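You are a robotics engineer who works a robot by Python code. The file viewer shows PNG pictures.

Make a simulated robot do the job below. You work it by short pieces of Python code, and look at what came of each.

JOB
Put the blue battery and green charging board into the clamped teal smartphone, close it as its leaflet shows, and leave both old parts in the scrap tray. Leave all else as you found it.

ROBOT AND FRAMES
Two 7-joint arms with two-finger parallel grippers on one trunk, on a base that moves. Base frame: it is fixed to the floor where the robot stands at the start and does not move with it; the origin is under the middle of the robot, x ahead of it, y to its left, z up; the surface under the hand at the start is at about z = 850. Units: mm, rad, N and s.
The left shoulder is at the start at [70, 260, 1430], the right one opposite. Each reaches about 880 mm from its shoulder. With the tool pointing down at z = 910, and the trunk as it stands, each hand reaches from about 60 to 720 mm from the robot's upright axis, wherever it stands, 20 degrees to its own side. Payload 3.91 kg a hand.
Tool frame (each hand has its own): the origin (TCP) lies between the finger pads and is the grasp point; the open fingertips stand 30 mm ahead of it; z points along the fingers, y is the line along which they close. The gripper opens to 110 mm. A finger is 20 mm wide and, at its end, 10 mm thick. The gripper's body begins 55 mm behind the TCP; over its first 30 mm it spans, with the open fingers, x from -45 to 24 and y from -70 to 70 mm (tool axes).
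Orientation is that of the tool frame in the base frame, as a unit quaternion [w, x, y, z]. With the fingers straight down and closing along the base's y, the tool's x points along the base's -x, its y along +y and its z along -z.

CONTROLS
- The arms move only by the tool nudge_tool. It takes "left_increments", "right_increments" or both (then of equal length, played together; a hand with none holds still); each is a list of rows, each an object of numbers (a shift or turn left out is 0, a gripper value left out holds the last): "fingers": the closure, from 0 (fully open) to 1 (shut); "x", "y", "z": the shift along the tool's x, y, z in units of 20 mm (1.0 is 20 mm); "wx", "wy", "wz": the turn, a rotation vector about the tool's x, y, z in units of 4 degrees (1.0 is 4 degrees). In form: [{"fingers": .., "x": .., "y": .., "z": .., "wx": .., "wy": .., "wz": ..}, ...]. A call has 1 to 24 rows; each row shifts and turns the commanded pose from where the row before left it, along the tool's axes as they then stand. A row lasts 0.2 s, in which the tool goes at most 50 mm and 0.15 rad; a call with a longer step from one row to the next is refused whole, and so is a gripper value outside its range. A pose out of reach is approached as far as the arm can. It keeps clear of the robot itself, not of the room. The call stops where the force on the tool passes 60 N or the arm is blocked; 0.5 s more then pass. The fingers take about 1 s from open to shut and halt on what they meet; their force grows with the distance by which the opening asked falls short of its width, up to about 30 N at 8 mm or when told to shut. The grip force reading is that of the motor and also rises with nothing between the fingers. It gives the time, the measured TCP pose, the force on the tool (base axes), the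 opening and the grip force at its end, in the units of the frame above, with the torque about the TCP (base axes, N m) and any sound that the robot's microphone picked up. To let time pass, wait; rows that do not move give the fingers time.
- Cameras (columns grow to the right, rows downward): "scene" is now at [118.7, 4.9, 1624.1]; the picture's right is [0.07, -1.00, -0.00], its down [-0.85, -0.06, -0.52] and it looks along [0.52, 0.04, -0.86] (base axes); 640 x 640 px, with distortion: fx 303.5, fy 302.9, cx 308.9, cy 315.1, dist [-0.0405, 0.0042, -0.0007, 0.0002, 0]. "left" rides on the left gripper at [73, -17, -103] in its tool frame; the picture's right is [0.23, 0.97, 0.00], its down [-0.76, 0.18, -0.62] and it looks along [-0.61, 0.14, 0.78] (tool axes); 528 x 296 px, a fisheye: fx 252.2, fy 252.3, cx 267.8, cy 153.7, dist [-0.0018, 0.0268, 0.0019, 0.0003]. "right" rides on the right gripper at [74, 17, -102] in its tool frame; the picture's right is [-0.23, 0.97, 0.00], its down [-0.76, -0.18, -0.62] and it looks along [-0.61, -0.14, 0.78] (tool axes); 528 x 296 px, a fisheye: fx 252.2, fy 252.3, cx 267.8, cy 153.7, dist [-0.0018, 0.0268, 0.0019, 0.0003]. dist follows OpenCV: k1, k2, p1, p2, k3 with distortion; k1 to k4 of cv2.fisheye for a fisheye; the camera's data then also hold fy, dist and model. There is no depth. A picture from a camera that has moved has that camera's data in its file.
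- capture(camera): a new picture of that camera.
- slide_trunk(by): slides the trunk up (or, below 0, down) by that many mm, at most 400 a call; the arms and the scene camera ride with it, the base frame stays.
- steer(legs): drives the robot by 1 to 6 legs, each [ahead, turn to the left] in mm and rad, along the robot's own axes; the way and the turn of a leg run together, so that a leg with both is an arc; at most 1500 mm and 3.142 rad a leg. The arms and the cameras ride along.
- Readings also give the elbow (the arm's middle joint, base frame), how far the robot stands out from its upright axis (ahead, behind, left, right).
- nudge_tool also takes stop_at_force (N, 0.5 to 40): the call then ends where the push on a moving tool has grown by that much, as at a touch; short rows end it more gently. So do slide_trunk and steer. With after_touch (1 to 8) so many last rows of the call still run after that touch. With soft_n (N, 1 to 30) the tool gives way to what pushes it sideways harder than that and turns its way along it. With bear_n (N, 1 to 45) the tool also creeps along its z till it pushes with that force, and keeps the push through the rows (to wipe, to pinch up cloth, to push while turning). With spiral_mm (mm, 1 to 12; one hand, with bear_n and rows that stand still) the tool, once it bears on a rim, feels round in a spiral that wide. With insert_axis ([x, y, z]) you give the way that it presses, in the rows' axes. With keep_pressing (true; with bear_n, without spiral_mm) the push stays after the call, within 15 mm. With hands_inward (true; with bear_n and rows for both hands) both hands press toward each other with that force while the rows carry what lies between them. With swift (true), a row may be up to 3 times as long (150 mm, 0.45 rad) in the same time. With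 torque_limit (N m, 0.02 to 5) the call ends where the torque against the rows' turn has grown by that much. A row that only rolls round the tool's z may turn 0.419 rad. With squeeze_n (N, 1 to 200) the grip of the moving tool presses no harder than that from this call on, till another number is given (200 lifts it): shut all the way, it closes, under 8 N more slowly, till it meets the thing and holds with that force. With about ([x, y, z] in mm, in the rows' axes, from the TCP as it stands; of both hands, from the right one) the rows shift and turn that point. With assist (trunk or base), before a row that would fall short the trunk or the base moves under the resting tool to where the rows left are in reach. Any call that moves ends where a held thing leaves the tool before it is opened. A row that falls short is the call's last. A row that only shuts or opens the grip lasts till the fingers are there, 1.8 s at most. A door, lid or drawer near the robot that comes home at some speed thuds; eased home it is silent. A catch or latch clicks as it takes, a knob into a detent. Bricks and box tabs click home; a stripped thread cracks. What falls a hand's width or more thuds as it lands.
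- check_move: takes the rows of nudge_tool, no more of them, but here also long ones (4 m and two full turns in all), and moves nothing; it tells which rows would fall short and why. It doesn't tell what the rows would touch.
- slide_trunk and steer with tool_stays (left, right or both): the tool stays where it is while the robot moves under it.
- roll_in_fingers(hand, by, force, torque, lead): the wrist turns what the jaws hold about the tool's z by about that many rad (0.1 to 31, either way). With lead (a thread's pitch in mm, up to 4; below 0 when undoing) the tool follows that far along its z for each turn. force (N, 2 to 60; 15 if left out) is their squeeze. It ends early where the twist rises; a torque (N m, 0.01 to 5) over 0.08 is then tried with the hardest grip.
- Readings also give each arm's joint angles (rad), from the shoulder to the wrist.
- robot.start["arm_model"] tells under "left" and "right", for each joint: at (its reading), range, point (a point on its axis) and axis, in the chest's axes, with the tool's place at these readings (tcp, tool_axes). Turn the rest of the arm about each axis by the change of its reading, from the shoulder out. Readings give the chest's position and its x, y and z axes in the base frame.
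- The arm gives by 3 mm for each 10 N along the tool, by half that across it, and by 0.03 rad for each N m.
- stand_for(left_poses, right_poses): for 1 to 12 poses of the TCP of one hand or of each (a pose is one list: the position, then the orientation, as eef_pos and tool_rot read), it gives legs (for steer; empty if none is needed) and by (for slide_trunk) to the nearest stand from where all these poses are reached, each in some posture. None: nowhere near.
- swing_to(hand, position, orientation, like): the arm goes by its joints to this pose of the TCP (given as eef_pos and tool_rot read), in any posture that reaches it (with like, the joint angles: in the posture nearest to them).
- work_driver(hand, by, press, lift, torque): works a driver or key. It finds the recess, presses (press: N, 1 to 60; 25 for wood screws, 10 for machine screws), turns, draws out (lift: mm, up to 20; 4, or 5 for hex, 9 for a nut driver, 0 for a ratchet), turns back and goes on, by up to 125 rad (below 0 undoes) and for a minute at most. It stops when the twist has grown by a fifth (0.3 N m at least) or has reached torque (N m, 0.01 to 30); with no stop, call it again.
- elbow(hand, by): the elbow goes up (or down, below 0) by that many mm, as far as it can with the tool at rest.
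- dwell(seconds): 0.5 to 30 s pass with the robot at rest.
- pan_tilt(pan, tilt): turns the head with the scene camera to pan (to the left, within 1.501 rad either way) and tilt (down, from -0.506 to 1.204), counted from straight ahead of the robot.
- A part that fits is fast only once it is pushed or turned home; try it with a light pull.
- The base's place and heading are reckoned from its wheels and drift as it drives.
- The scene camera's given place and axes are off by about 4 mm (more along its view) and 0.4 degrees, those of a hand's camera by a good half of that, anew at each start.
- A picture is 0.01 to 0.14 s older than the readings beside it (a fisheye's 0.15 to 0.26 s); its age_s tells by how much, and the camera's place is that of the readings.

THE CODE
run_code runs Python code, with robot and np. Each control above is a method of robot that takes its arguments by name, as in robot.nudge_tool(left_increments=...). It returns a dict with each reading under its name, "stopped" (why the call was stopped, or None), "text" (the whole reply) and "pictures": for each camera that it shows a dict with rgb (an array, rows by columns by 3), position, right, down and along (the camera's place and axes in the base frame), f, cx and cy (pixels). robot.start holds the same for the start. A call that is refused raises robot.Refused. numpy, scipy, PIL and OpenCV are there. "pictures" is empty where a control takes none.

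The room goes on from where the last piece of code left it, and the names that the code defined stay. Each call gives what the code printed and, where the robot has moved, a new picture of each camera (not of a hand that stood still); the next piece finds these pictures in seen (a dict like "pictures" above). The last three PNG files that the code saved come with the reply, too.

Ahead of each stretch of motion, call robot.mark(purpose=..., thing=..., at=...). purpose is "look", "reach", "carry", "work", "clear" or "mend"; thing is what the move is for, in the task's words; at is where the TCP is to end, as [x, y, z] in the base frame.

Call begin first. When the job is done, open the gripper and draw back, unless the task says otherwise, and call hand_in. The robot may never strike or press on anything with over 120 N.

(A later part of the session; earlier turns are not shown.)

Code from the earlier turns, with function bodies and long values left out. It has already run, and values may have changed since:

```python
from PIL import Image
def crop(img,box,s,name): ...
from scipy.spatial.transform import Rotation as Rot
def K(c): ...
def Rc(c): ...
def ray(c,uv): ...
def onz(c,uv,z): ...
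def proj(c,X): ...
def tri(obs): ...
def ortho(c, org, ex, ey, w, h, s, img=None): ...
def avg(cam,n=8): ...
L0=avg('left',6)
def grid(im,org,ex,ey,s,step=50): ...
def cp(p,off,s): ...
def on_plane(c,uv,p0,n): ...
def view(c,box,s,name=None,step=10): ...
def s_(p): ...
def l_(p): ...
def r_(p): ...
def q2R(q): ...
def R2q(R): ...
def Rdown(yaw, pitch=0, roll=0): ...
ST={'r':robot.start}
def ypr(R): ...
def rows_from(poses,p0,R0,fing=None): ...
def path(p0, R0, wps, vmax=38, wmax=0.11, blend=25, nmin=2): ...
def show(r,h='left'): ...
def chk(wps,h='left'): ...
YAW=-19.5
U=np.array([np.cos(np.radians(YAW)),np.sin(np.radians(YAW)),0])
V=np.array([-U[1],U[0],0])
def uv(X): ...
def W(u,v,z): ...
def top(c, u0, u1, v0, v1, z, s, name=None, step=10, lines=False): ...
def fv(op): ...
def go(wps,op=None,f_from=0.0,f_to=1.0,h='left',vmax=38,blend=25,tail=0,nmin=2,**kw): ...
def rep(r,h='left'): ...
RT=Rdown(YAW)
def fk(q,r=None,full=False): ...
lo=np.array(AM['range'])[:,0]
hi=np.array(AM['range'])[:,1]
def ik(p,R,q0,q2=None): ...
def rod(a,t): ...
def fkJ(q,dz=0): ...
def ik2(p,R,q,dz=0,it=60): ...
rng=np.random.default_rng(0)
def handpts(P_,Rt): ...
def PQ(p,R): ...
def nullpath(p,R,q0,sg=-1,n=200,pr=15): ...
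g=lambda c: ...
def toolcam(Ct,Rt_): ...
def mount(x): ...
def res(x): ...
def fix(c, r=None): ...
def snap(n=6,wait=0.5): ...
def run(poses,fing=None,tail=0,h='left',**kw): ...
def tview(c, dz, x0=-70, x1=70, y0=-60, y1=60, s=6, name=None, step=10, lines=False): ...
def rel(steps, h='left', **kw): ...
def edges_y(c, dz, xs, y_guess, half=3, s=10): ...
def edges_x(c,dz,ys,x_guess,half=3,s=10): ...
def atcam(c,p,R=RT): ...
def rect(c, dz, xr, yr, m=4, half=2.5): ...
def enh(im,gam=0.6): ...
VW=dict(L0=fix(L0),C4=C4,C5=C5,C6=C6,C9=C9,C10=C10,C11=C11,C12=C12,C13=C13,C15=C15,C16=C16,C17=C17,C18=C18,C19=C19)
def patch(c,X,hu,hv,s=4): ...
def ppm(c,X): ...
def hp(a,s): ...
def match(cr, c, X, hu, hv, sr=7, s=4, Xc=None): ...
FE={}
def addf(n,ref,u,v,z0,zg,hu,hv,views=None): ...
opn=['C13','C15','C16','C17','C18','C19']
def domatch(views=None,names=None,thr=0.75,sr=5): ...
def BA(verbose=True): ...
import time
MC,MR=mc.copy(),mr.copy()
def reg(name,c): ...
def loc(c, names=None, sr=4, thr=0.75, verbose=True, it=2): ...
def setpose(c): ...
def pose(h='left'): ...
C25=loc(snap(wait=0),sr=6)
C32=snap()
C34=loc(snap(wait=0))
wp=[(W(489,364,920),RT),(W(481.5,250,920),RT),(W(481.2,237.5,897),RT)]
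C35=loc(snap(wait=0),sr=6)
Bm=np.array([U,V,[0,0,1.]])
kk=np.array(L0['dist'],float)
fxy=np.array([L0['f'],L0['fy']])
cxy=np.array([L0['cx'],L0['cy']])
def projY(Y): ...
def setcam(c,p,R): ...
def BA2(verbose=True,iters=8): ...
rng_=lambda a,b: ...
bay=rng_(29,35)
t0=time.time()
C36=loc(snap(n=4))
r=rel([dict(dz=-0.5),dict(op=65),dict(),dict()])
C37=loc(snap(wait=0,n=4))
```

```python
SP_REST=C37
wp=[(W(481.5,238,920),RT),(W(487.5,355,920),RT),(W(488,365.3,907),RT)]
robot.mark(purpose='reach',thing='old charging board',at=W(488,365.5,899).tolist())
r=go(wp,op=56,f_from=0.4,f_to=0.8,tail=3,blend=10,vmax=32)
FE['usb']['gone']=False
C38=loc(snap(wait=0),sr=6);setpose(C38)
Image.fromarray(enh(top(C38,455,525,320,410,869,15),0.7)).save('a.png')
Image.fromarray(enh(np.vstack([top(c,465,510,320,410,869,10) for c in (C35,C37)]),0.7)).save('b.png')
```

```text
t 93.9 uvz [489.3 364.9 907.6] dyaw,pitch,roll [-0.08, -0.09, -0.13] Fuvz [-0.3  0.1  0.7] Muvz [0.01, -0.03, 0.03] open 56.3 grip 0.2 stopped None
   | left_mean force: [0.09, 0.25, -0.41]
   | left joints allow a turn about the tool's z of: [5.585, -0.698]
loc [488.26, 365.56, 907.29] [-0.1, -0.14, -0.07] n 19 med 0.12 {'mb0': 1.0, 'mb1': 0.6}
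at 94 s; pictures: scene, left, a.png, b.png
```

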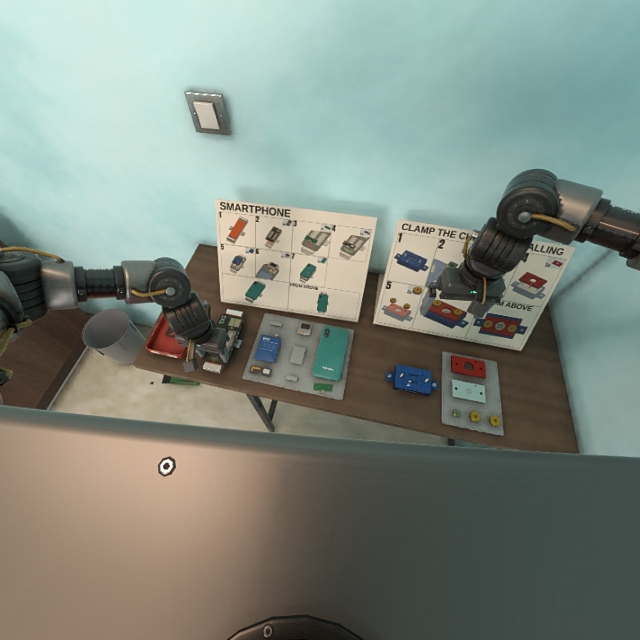

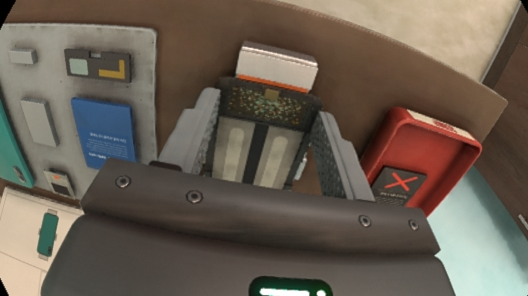

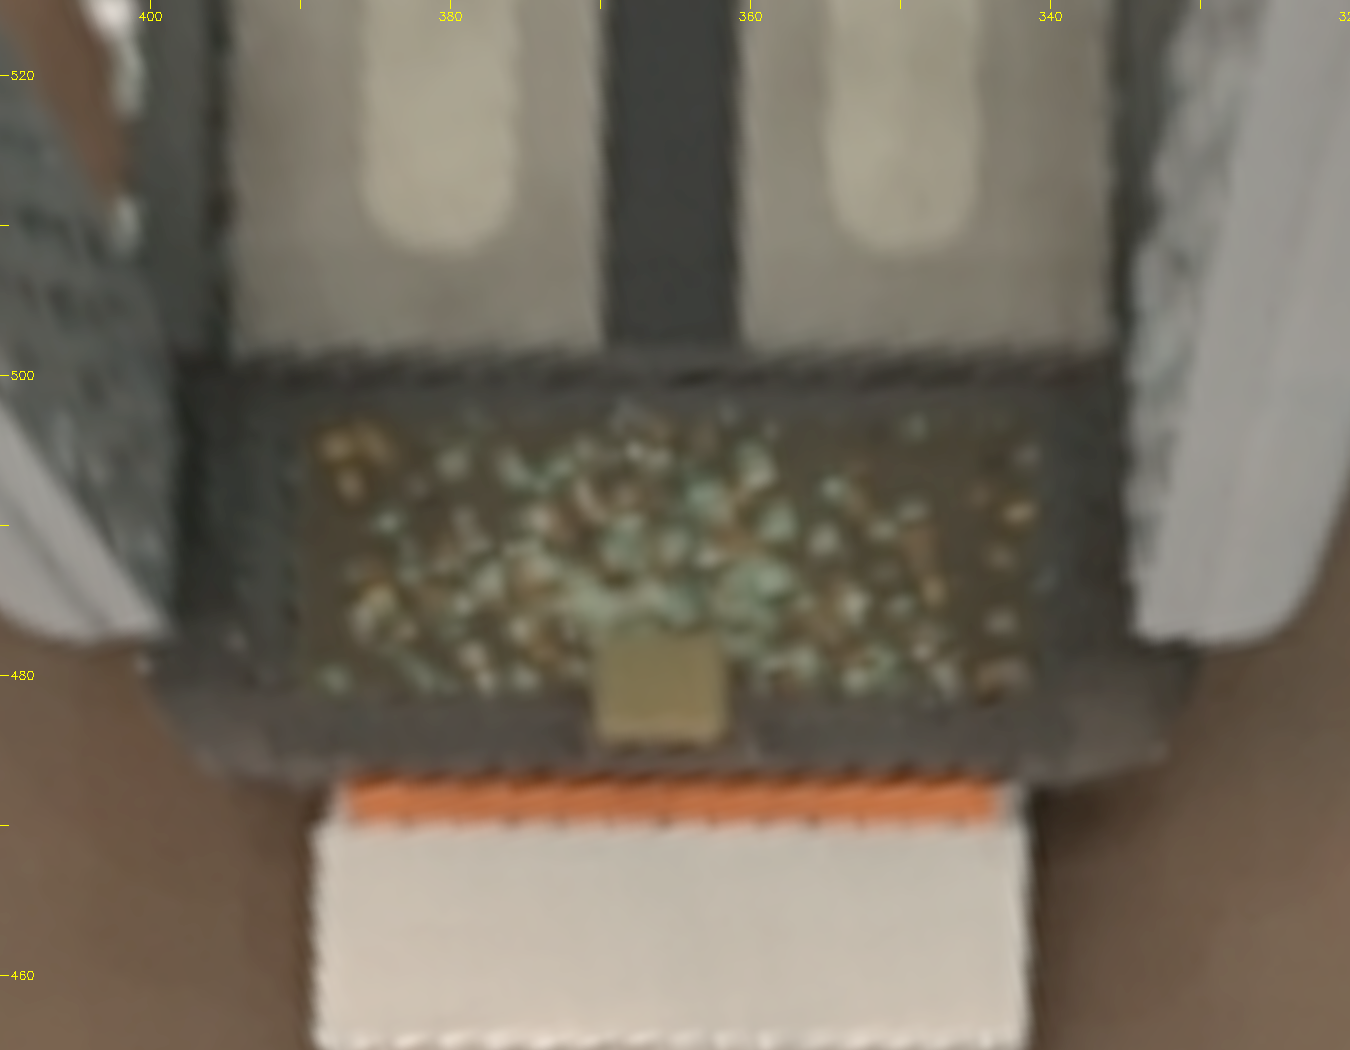

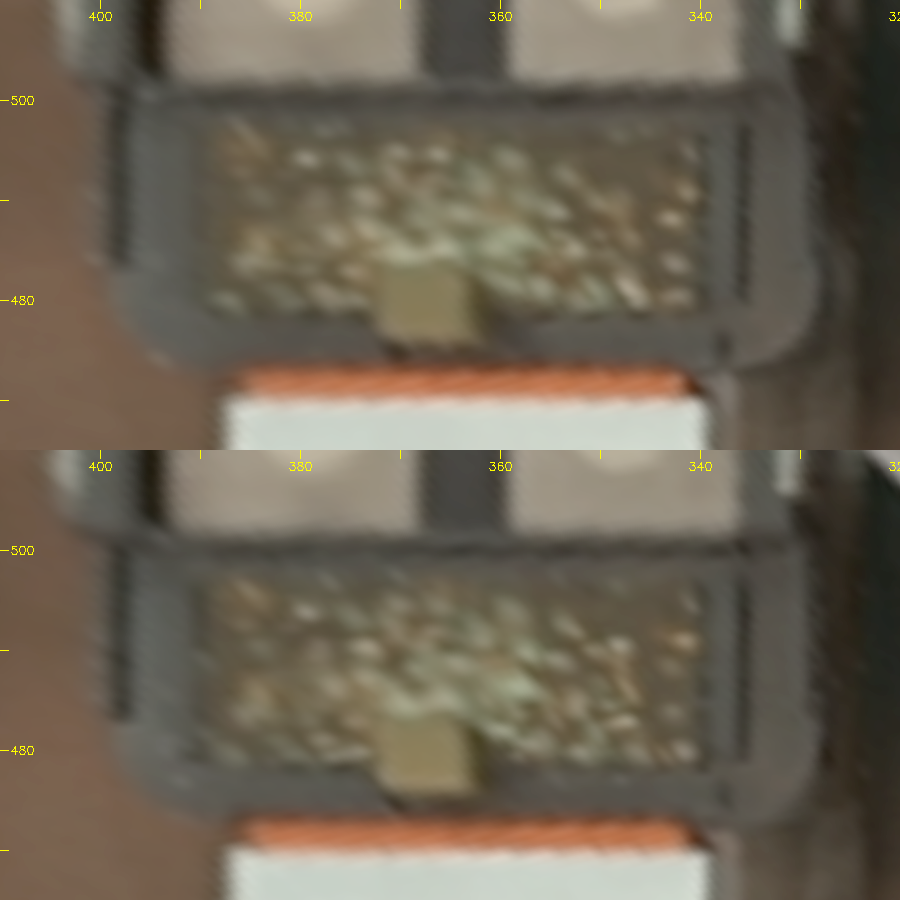

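```python
for i in (36,37,38): VW['C%d'%i]=globals()['C%d'%i]
new=rng_(36,38)
for n in ('tapeL','tapeR','orL','orR','clNL','clNR','restB'): FE[n]['views']=FE[n]['views']+new
FE['usb']['views']=FE['usb']['views']+['C38']
addf('obL','C38',487,380,869,868.7,7,8,rng_(35,38));addf('obR','C38',487,350,869,868.7,7,8,rng_(35,38));addf('obM','C38',490,365,869,868.7,5,8,rng_(35,38))
addf('usb2','C38',479,366,869,871.6,4.5,5.5,rng_(35,38))
domatch(views=rng_(35,38),sr=4,thr=0.75);BA2(False);domatch(views=rng_(35,38),sr=2,thr=0.75);BA2(['C35','C36','C37','C38','obL','obR','obM','usb','usb2','tapeL','tapeR','orL','orR','clNL','clNR'])
def st(im,lo_=20,hi_=110): return np.clip((im.astype(float)-lo_)/(hi_-lo_)*255,0,255).astype(np.uint8)
Image.fromarray(st(np.vstack([top(c,468,508,322,408,868.5,12) for c in (C38,C37,C25)]),15,80)).save('a.png')
Image.fromarray(st(view(C37,(375,125,465,195),14),15,90)).save('b.png')
```

```text
median px 0.09
C35 [479.6 236.  897.1] [0.03, -0.09, 0.18] 20 d [-1.1  0.9 -0.8]
C36 [482.  237.9 889.9] [0.06, -0.21, 0.21] 17 d [-0.3  0.2 -0.9]
C37 [481.3 237.8 889.8] [0.02, -0.08, 0.13] 17 d [-0.3  1.5  0.6]
C38 [488.3 365.5 907.4] [-0.1, -0.12, -0.07] 23 d [-0.6  0.2 -1.5]
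tapeL [512.5 380.7 867.6] 7 {}
tapeR [512.7 349.8 867.3] 7 {}
orL [472.3 387.1 867.5] 12 {}
orR [472.4 343.7 866.9] 5 {}
usb [478.1 365.5 871.6] 7 {}
clNL [513.8 401.  870.8] 7 {'C35': 0.8}
clNR [514.  330.1 870. ] 6 {}
obL [487.4 380.1 868.5] 4 {}
obR [487.5 349.9 868.4] 4 {}
obM [490.4 365.  868.4] 4 {}
usb2 [478.2 365.7 870.7] 4 {}
at 94 s; pictures: a.png, b.png
```

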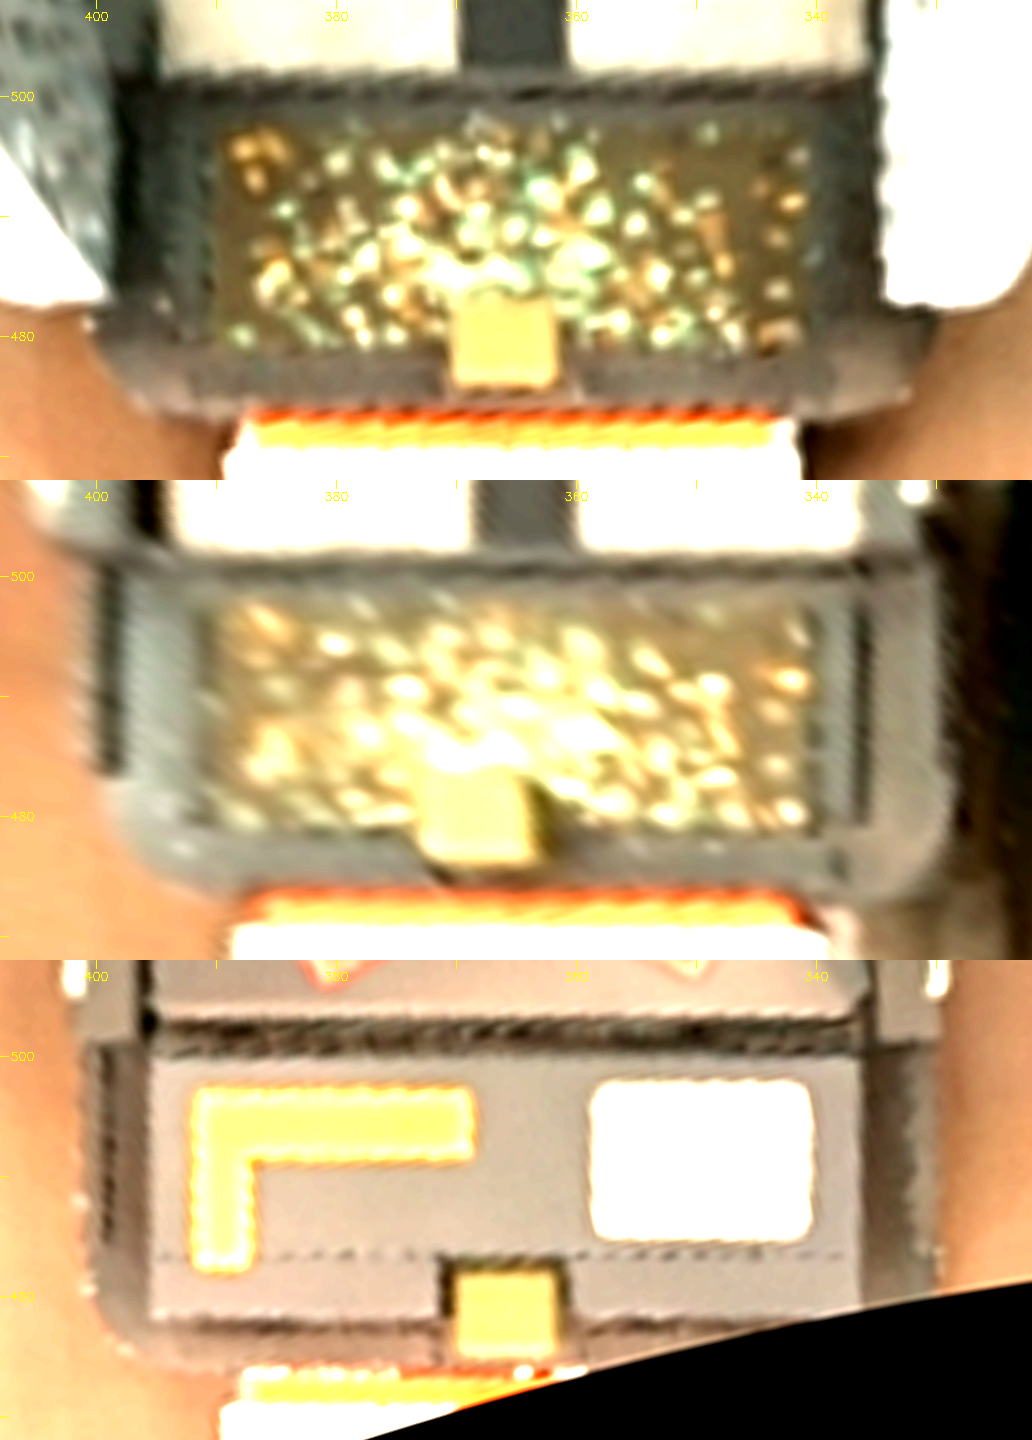

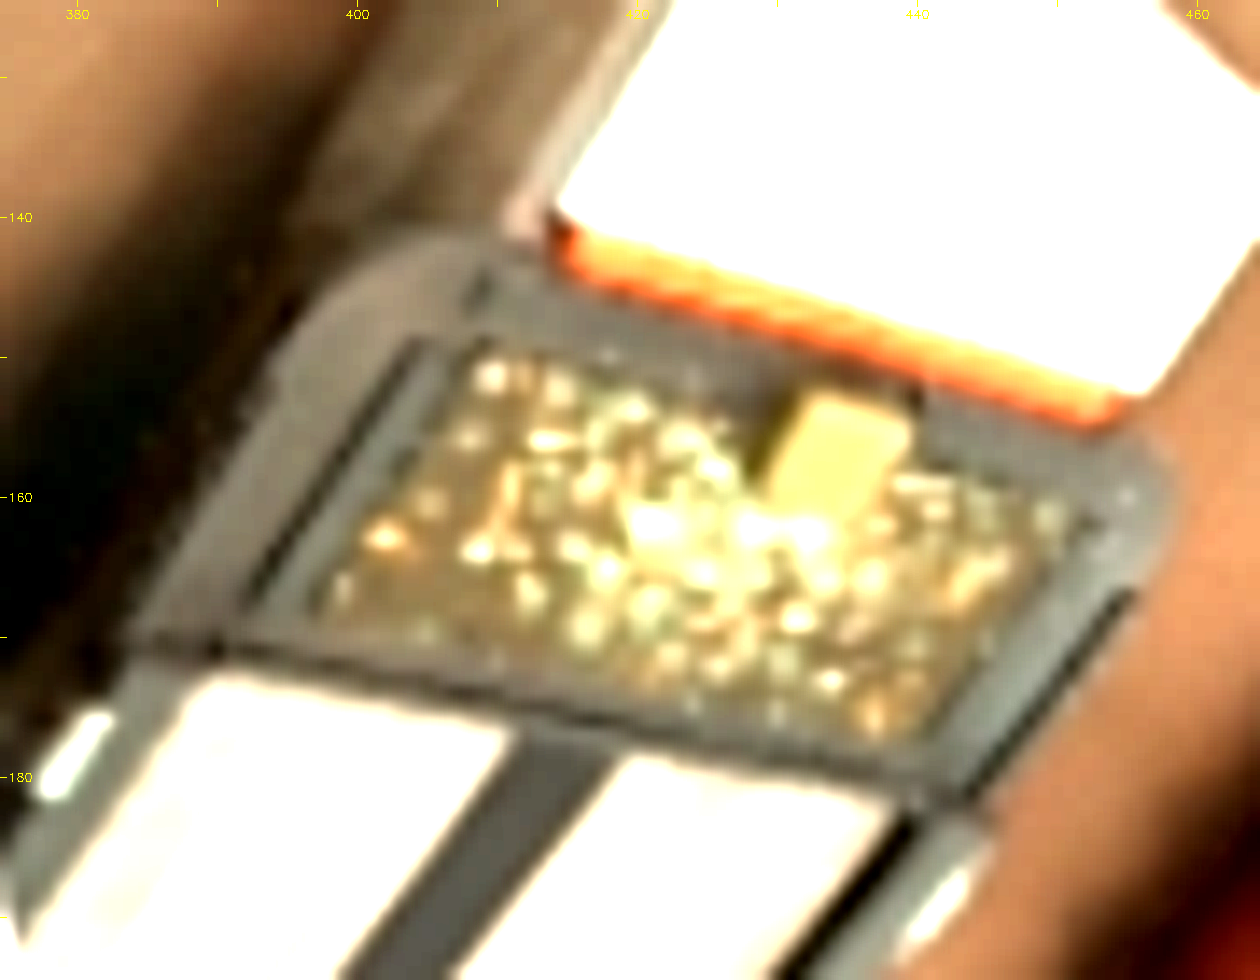

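```python
robot.mark(purpose='reach',thing='old charging board, by its port',at=W(486,365.6,901).tolist())
r=rel([dict(du=-1.2,op=30),dict(du=-1.1,dv=0.1,op=15),dict(dz=-0.6)]+[dict(dz=-0.7)]*13,stop_at_force=3)
C39=loc(snap());setpose(C39)
Image.fromarray(enh(tview(C39,1,-30,40,-40,40,14),0.7)).save('a.png')
```

```text
t 97.4 uvz [488.9 363.8 901.4] dyaw,pitch,roll [-0.08, -0.09, -0.13] Fuvz [ 0.3 -0.2  1.6] Muvz [0.01, 0.03, 0.0] open 15.0 grip 0.0 stopped stopped in row 15 (left hand): the force on the tool changed by as much as was asked; the commanded pose now lies on the row's line, as far along as the tool got
   | left joints allow a turn about the tool's z of: [5.585, -0.698]
   | stopped in row 15 (left hand): the force on the tool changed by as much as was asked; the commanded pose now lies on the row's line, as far along as the tool got
t 97.9 uvz [489.  363.8 901.4] dyaw,pitch,roll [-0.08, -0.09, -0.13] Fuvz [0.1 0.8 0.9] Muvz [0.04, -0.01, 0.01] open 15.0 grip 0.0 stopped None
   | left_mean force: [0.06, -0.03, 0.8]
loc [486.88, 365.05, 900.67] [-0.07, -0.16, -0.07] n 16 med 0.15 {'earR': 0.6}
at 98 s; pictures: scene, left, a.png
```

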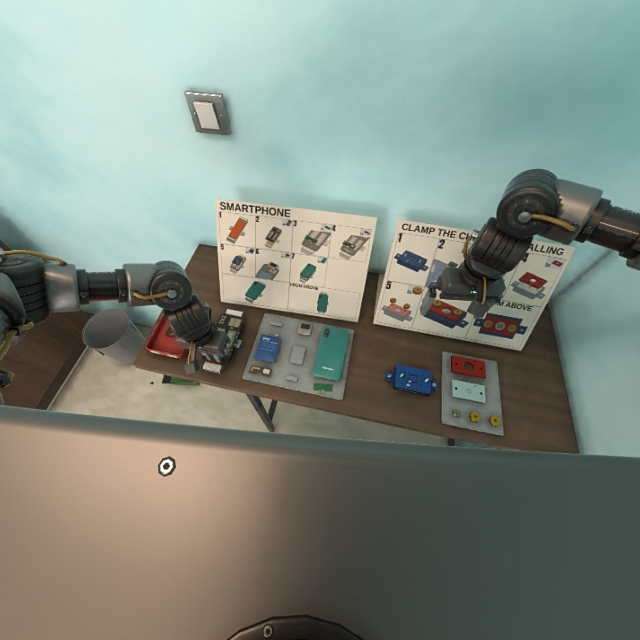

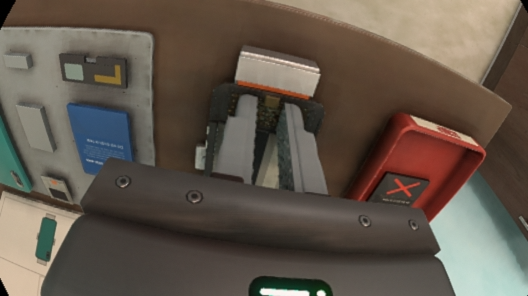

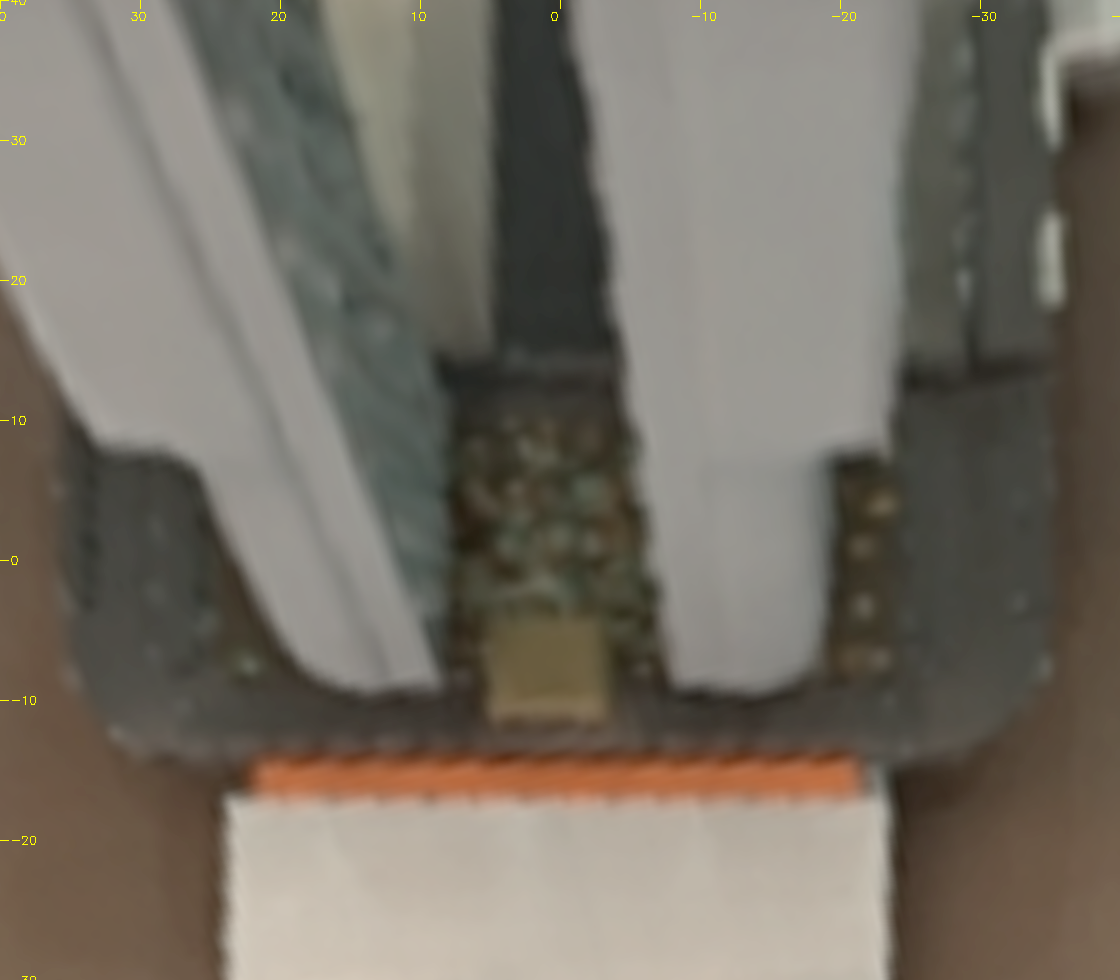

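```python
BD_HOME=C39
r=rel([dict(du=-1.5,dv=0.6,dz=0.3),dict(),dict(op=0),dict(),dict()])
C40=loc(snap(wait=0))
assert ST['r']['left_opening']>4
robot.mark(purpose='work',thing='old charging board: pull it out',at=W(485.5,365.6,911).tolist())
r=rel([dict(dz=0.8)]*5+[dict(dz=1.2)]*4+[dict(dz=2),dict(),dict(),dict()],stop_at_force=20)
for n in ('obL','obR','obM','usb','usb2'): FE[n]['gone']=True
C41=loc(snap(wait=0));setpose(C41)
Image.fromarray(enh(np.hstack([tview(c,2,-30,30,-40,40,10) for c in (C40,C41)]),0.7)).save('a.png')
```

```text
t 99.5 uvz [487.7 364.8 901.1] dyaw,pitch,roll [-0.08, -0.09, -0.13] Fuvz [ 0.3 -0.2  0.9] Muvz [-0.02, -0.01, -0.02] open 8.1 grip 30.1 stopped None
   | left_mean force: [-0.16, -0.17, -0.07]
   | left joints allow a turn about the tool's z of: [5.585, -0.698]
loc [485.86, 366.0, 901.15] [-0.09, -0.11, -0.11] n 15 med 0.17 {'earR': 0.7}
t 102.3 uvz [486.5 365.1 913.7] dyaw,pitch,roll [-0.08, -0.09, -0.13] Fuvz [-0.1  0.1  0.2] Muvz [-0.02, 0.0, -0.01] open 8.1 grip 30.1 stopped None
   | left_mean force: [-0.17, 0.51, 0.11]
   | left joints allow a turn about the tool's z of: [5.585, -0.698]
loc [485.35, 366.96, 912.64] [-0.06, -0.17, -0.06] n 17 med 0.15 {'earR': 0.6}
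at 102 s; pictures: scene, left, a.png
```

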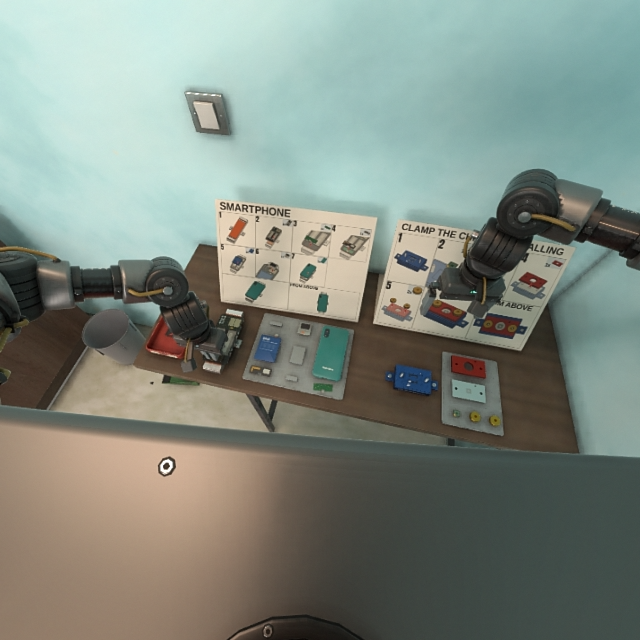

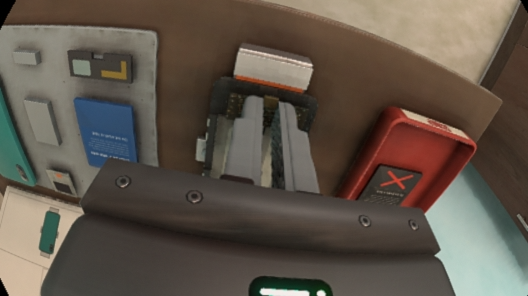

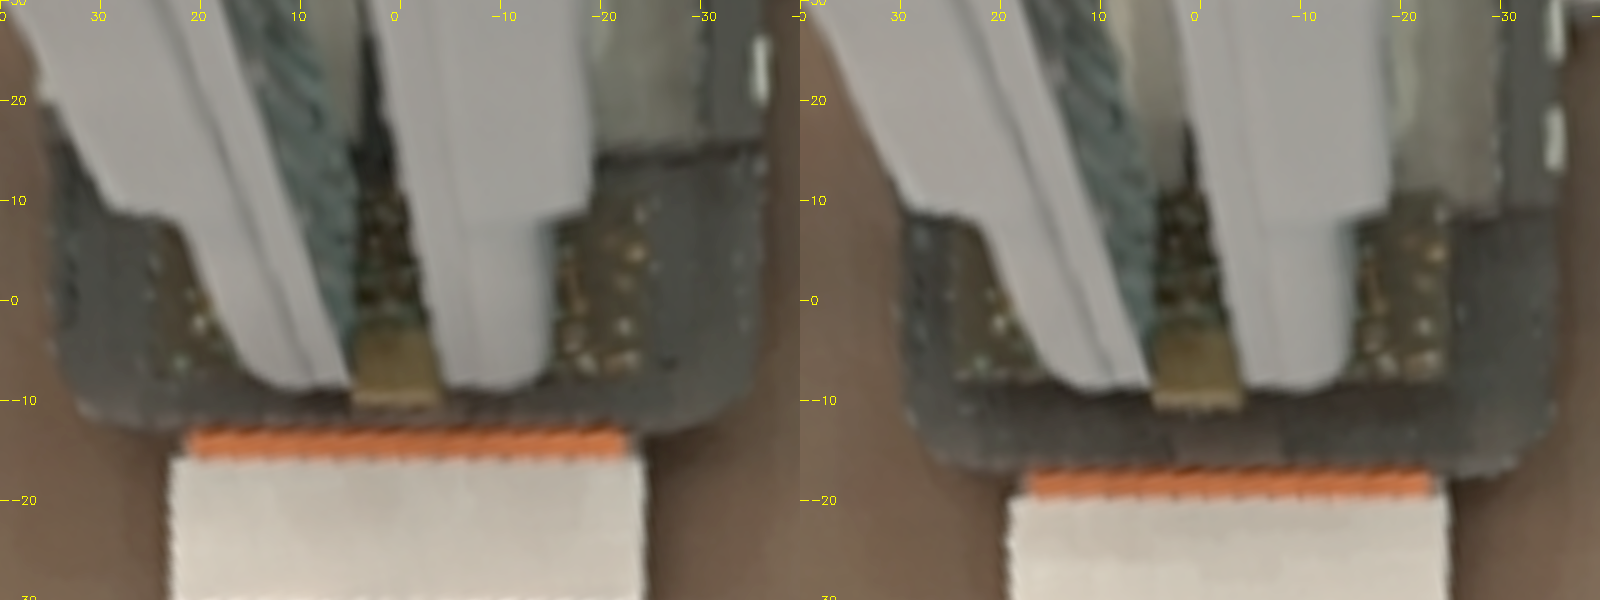

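```python
wp=[(W(485.5,368,928),RT),(W(498,509,928),RT),(W(498,510,891),RT)]
chk(wp)
robot.mark(purpose='carry',thing='old charging board to the scrap tray',at=W(498,510,885).tolist())
r=go(wp,blend=15,vmax=32)
r=rel([dict(dz=-1.5)]*2+[dict(dz=-0.8)]*10,stop_at_force=2.5)
assert r['stopped']
robot.mark(purpose='clear',thing='old charging board in the scrap tray',at=W(498,510,925).tolist())
r=rel([dict(op=17),dict(),dict()])
C42=loc(snap(wait=0,n=4),sr=6)
Image.fromarray(enh(tview(C42,2,-40,60,-60,60,6),0.7)).save('a.png')
Image.fromarray(enh(top(C42,465,520,320,410,868,12),0.6)).save('b.png')
Image.fromarray(np.vstack([top(c,455,495,30,110,852,12) for c in (C35,C37)])).save('c.png')
```

```text
every row is in reach
t 104.6 uvz [498.9 509.1 889.9] dyaw,pitch,roll [-0.2, 0.25, -0.07] Fuvz [ 0.8 -0.5  0.7] Muvz [0.03, 0.0, 0.02] open 8.1 grip 29.9 stopped None
   | left joints allow a turn about the tool's z of: [5.236, -1.222]
t 106.7 uvz [498.9 506.9 885.2] dyaw,pitch,roll [-0.2, 0.25, -0.07] Fuvz [-1.   0.1  0.6] Muvz [0.0, 0.0, 0.02] open 8.1 grip 29.9 stopped stopped in row 8 (left hand): the force on the tool changed by as much as was asked; the commanded pose now lies on the row's line, as far along as the tool got
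   | left joints allow a turn about the tool's z of: [5.236, -1.222]
   | stopped in row 8 (left hand): the force on the tool changed by as much as was asked; the commanded pose now lies on the row's line, as far along as the tool got
t 107.6 uvz [498.3 509.1 885.4] dyaw,pitch,roll [-0.2, 0.25, -0.07] Fuvz [ 0.2  0.6 -0.5] Muvz [0.0, -0.01, 0.01] open 16.9 grip 0.1 stopped None
   | left_mean force: [0.0, -0.07, 0.23]
   | left joints allow a turn about the tool's z of: [5.236, -1.222]
loc [498.21, 508.69, 885.56] [-0.19, 0.29, 0.06] n 11 med 0.13 {'clNR': 0.7, 'chip': 0.9}
at 108 s; pictures: scene, left, a.png, b.png, c.png
```

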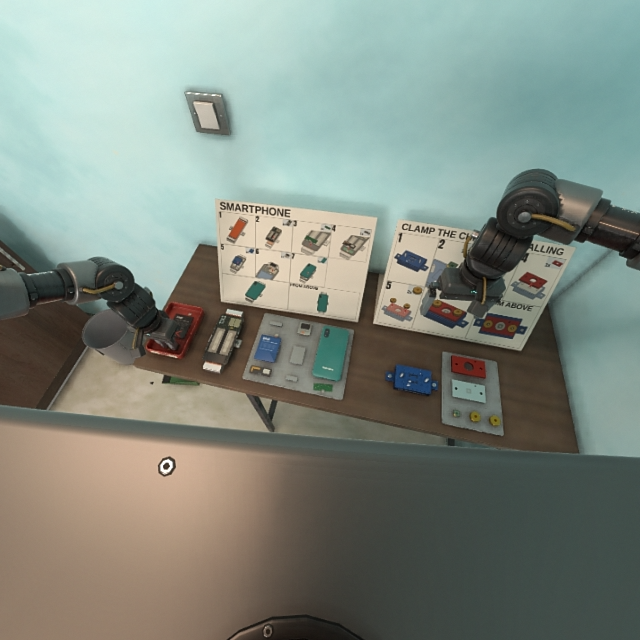

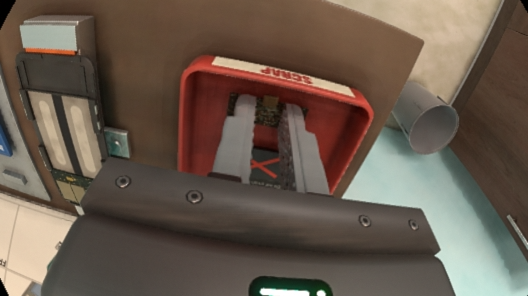

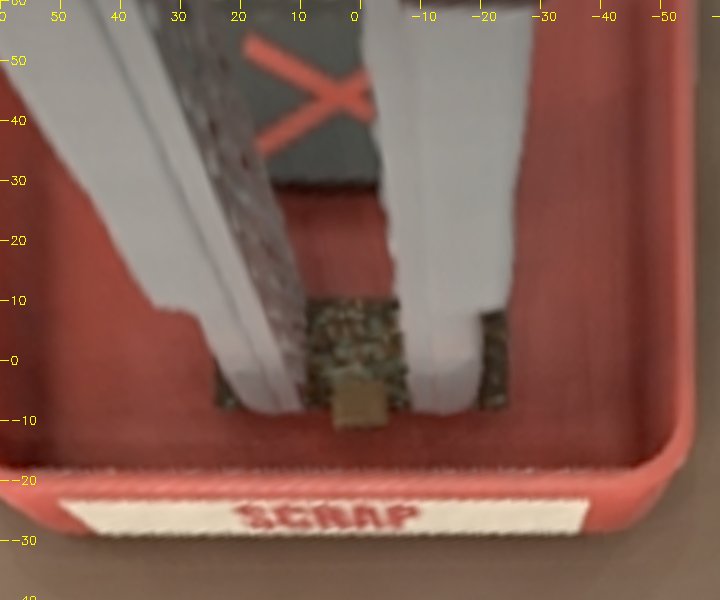

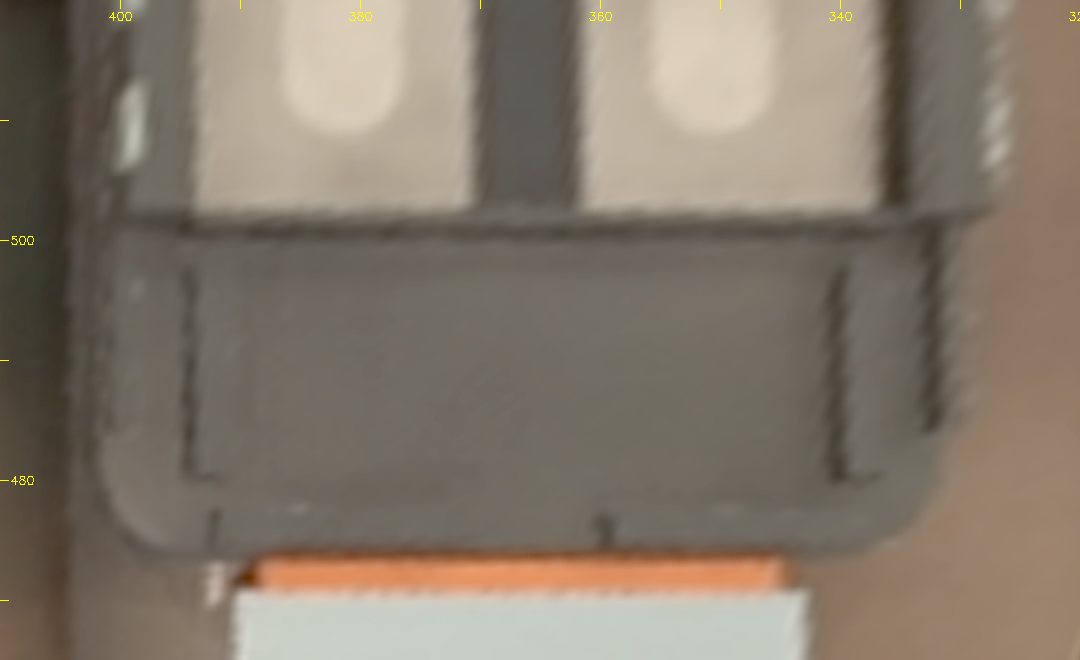

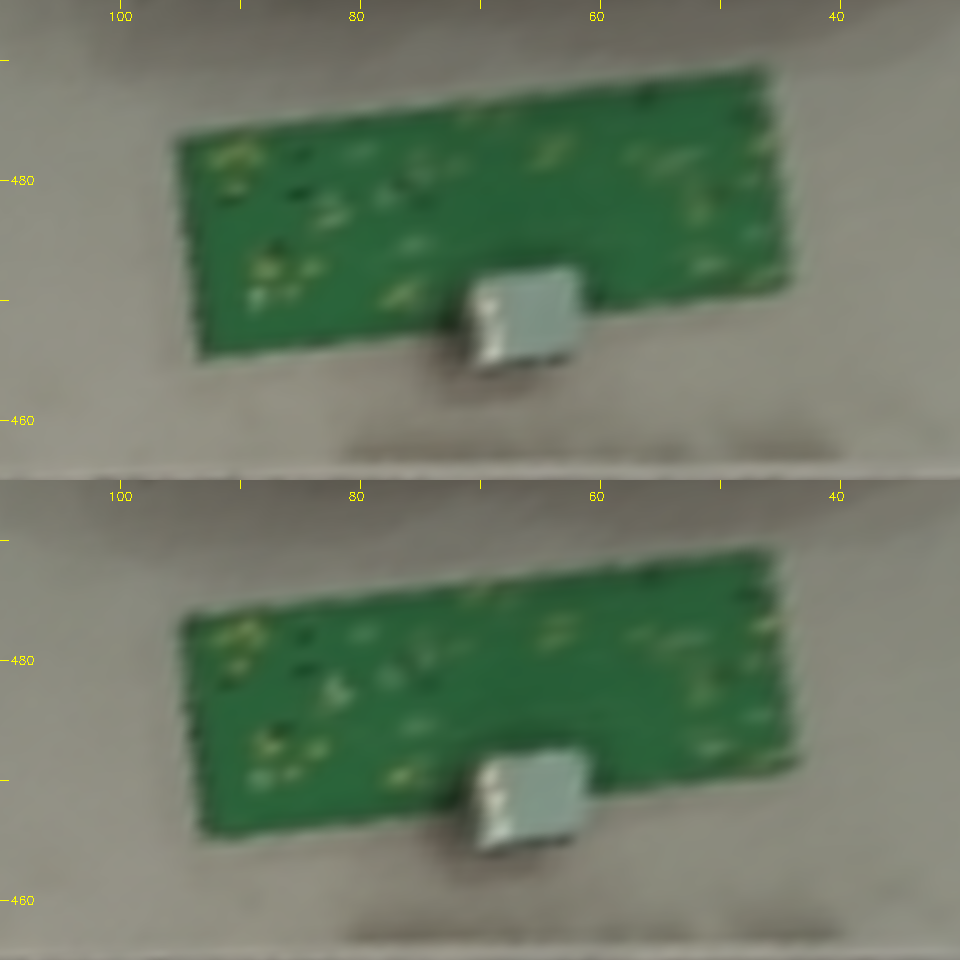

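```python
setpose(C42);a=uv(C42['p'])
RB=Rdown(YAW+6.7)
wp=[(W(a[0],a[1],928),RT),(W(476,90,925),RB),(W(475.1,69.2,893),RB)]
chk(wp+[(W(475.1,69.2,883),RB)])
```

```text
left hand would fall short: row 2 (row 2: joint 5, 7 at its end (1 is at the shoulder); short by 24.0 mm and 0.017 rad; another posture of the arm reaches the last pose; with assist the robot looks for a place from which the rows are in reach)
at 108 s; pictures: scene
```

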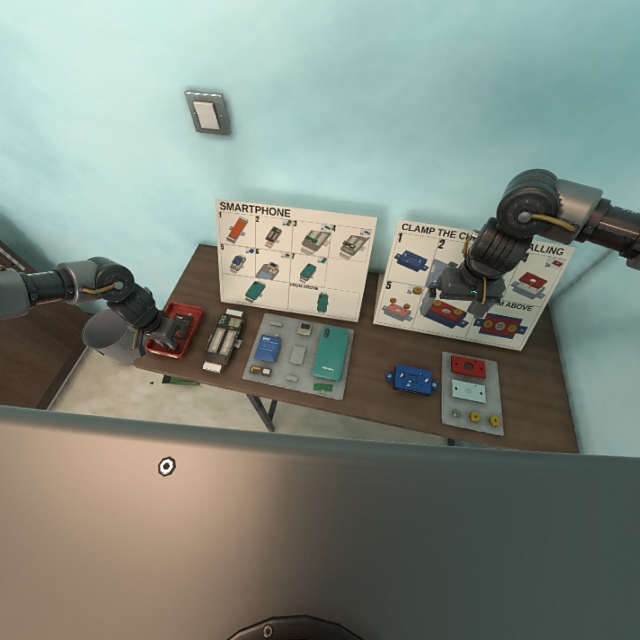

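```python
def chkpath(wp,**kw):
    p,R=pose();rows=rows_from(path(p,R,wp,**kw),p,R);t=robot.check_move(left_increments=rows)['text'];print(len(rows),t);return 'every row' in t
for z in (883,893,903,915):
    sols=[s for s in (ik2(W(475.1,69.2,z),RB,np.array([1.01,-0.05,-1.85,1.41,-1.23,-0.51,2.87])+rng.normal(0,.15,7)) for k in range(30)) if s]
    if sols:
        o=max(sols,key=lambda s:np.min(np.minimum(s[0]-lo,hi-s[0])));print(z,np.round(o[0],2).tolist(),np.min(np.minimum(o[0]-lo,hi-o[0])))
wp=[(W(a[0],a[1],928),RT),(W(486,320,922),RT),(W(478,120,903),Rdown(YAW+3)),(W(475.1,69.2,892),RB)]
chkpath(wp,blend=15);chk(wp+[(W(475.1,69.2,883),RB),(W(475.1,69.2,895),RB),(W(478,120,903),RT)])
```

```text
883 [0.89, -0.02, -1.64, 1.38, -1.36, -0.66, 2.9] 0.10122868567573828
893 [0.91, -0.02, -1.64, 1.41, -1.4, -0.65, 2.94] 0.06110586978931831
903 [0.93, -0.02, -1.64, 1.44, -1.42, -0.63, 2.98] 0.018165632132880027
15 every row is in reach
every row is in reach
at 108 s; pictures: scene
```

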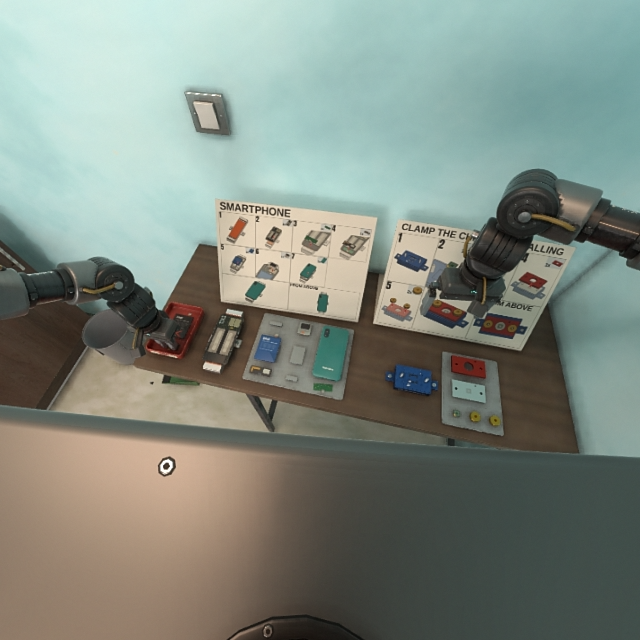

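```python
robot.mark(purpose='reach',thing='green charging board',at=W(475.1,69.2,884).tolist())
r=go(wp,op=15.5,f_from=0.3,f_to=0.6,tail=3,blend=15);print(r['left_joint angles'])
C43=loc(snap(wait=0),sr=6);setpose(C43)
dzb=uv(C43['p'])[2]-30-851.8
Image.fromarray(enh(tview(C43,dzb,-30,40,-40,40,14),0.8)).save('a.png');print(dzb)
```

```text
t 111.3 uvz [475.9  67.2 894.3] dyaw,pitch,roll [6.64, -0.34, -0.04] Fuvz [ 0.6  0.7 -0.2] Muvz [0.03, 0.03, 0.02] open 15.8 grip 0.0 stopped None
   | left_mean force: [0.01, -0.07, 0.23]
   | left joints allow a turn about the tool's z of: [6.283, 0.0]
[1.002, -0.04, -1.794, 1.436, -1.293, -0.532, 3.009]
loc [475.16, 69.1, 893.18] [6.71, -0.12, -0.02] n 11 med 0.43 {'earR': 0.8, 'md4': 0.7, 'mcorner2': 0.7, 'clNR': 0.6}
11.378445678732078
at 111 s; pictures: scene, left, a.png
```

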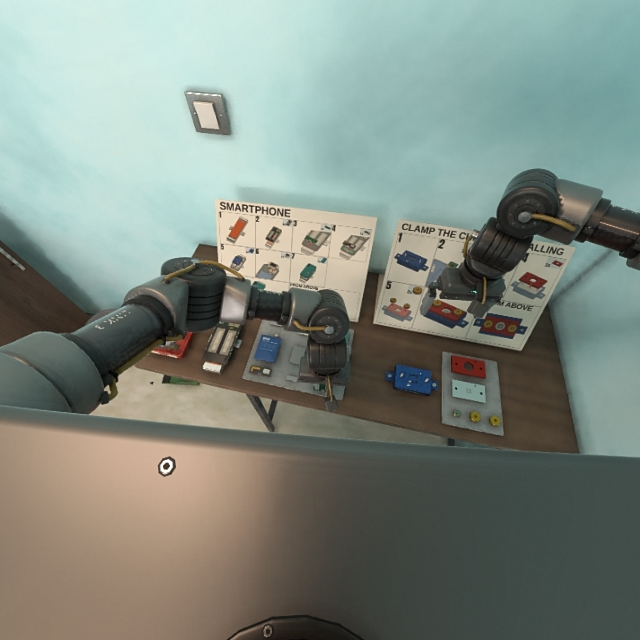

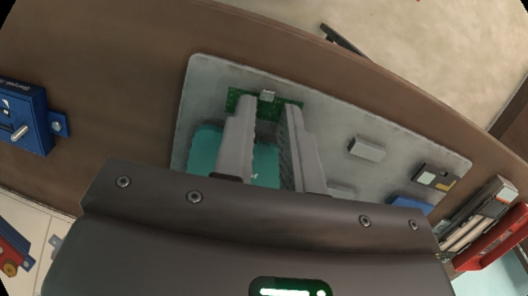

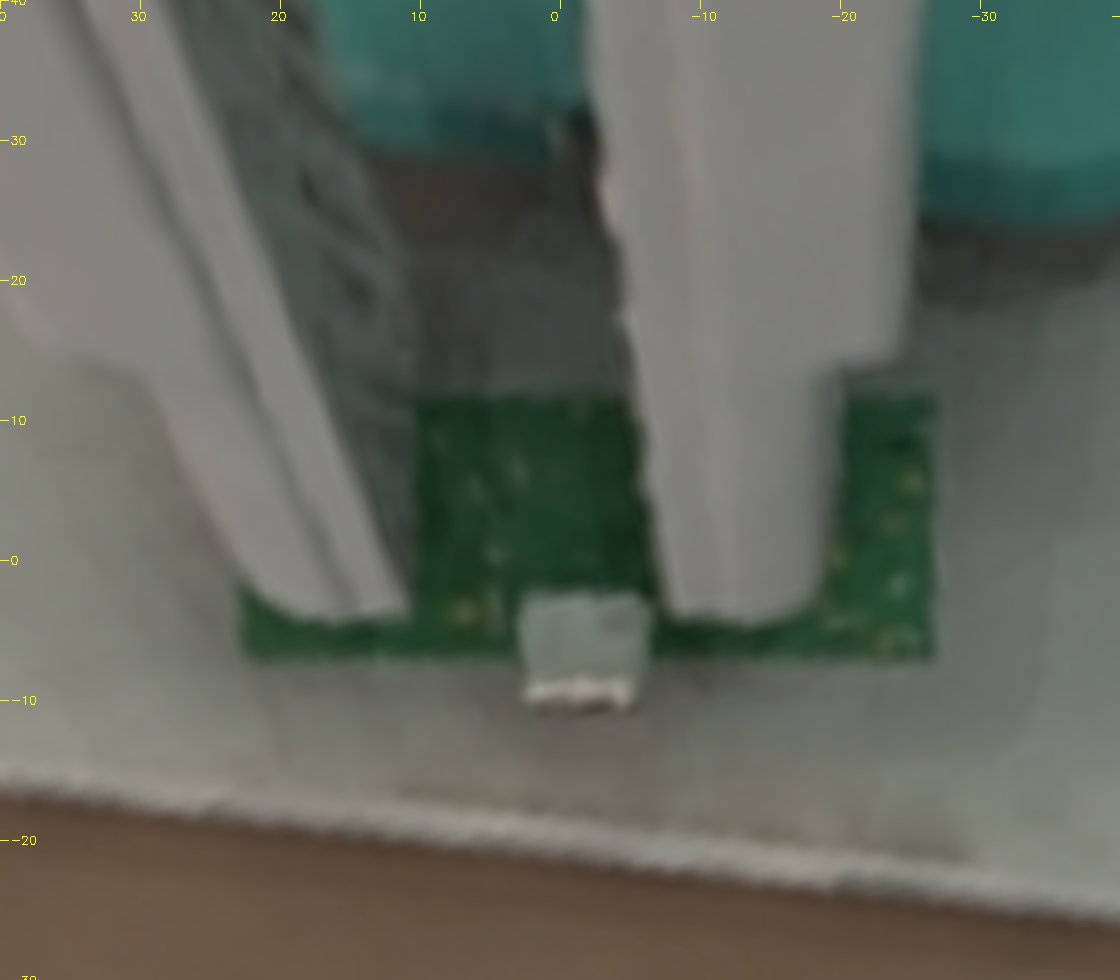

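```python
r=rel([dict(dv=-1.6,dz=-2.2,dpitch=0.15),dict(dz=-2.2)]+[dict(dz=-0.7)]*12,stop_at_force=3);print(r['left_joint angles'])
C44=loc(snap());setpose(C44)
Image.fromarray(enh(tview(C44,2.5,-30,30,-40,40,14),0.8)).save('a.png')
```

```text
t 114.1 uvz [477.4  67.3 884.3] dyaw,pitch,roll [6.98, -0.01, 0.11] Fuvz [1.3 0.7 0.2] Muvz [0.01, -0.01, -0.04] open 15.8 grip 0.1 stopped stopped in row 11 (left hand): the force on the tool changed by as much as was asked; the commanded pose now lies on the row's line, as far along as the tool got
   | left joints allow a turn about the tool's z of: [6.283, -0.175]
   | stopped in row 11 (left hand): the force on the tool changed by as much as was asked; the commanded pose now lies on the row's line, as far along as the tool got
[0.99, -0.047, -1.801, 1.396, -1.265, -0.538, 2.978]
t 114.6 uvz [477.5  67.4 884.3] dyaw,pitch,roll [6.98, -0.01, 0.11] Fuvz [0.  0.  0.3] Muvz [-0.05, -0.02, -0.01] open 15.8 grip 0.1 stopped None
   | left_mean force: [0.07, 0.61, 0.61]
loc [478.42, 67.39, 883.61] [7.08, -0.07, -0.03] n 9 med 0.29 {'m5': 0.6}
at 115 s; pictures: scene, left, a.png
```

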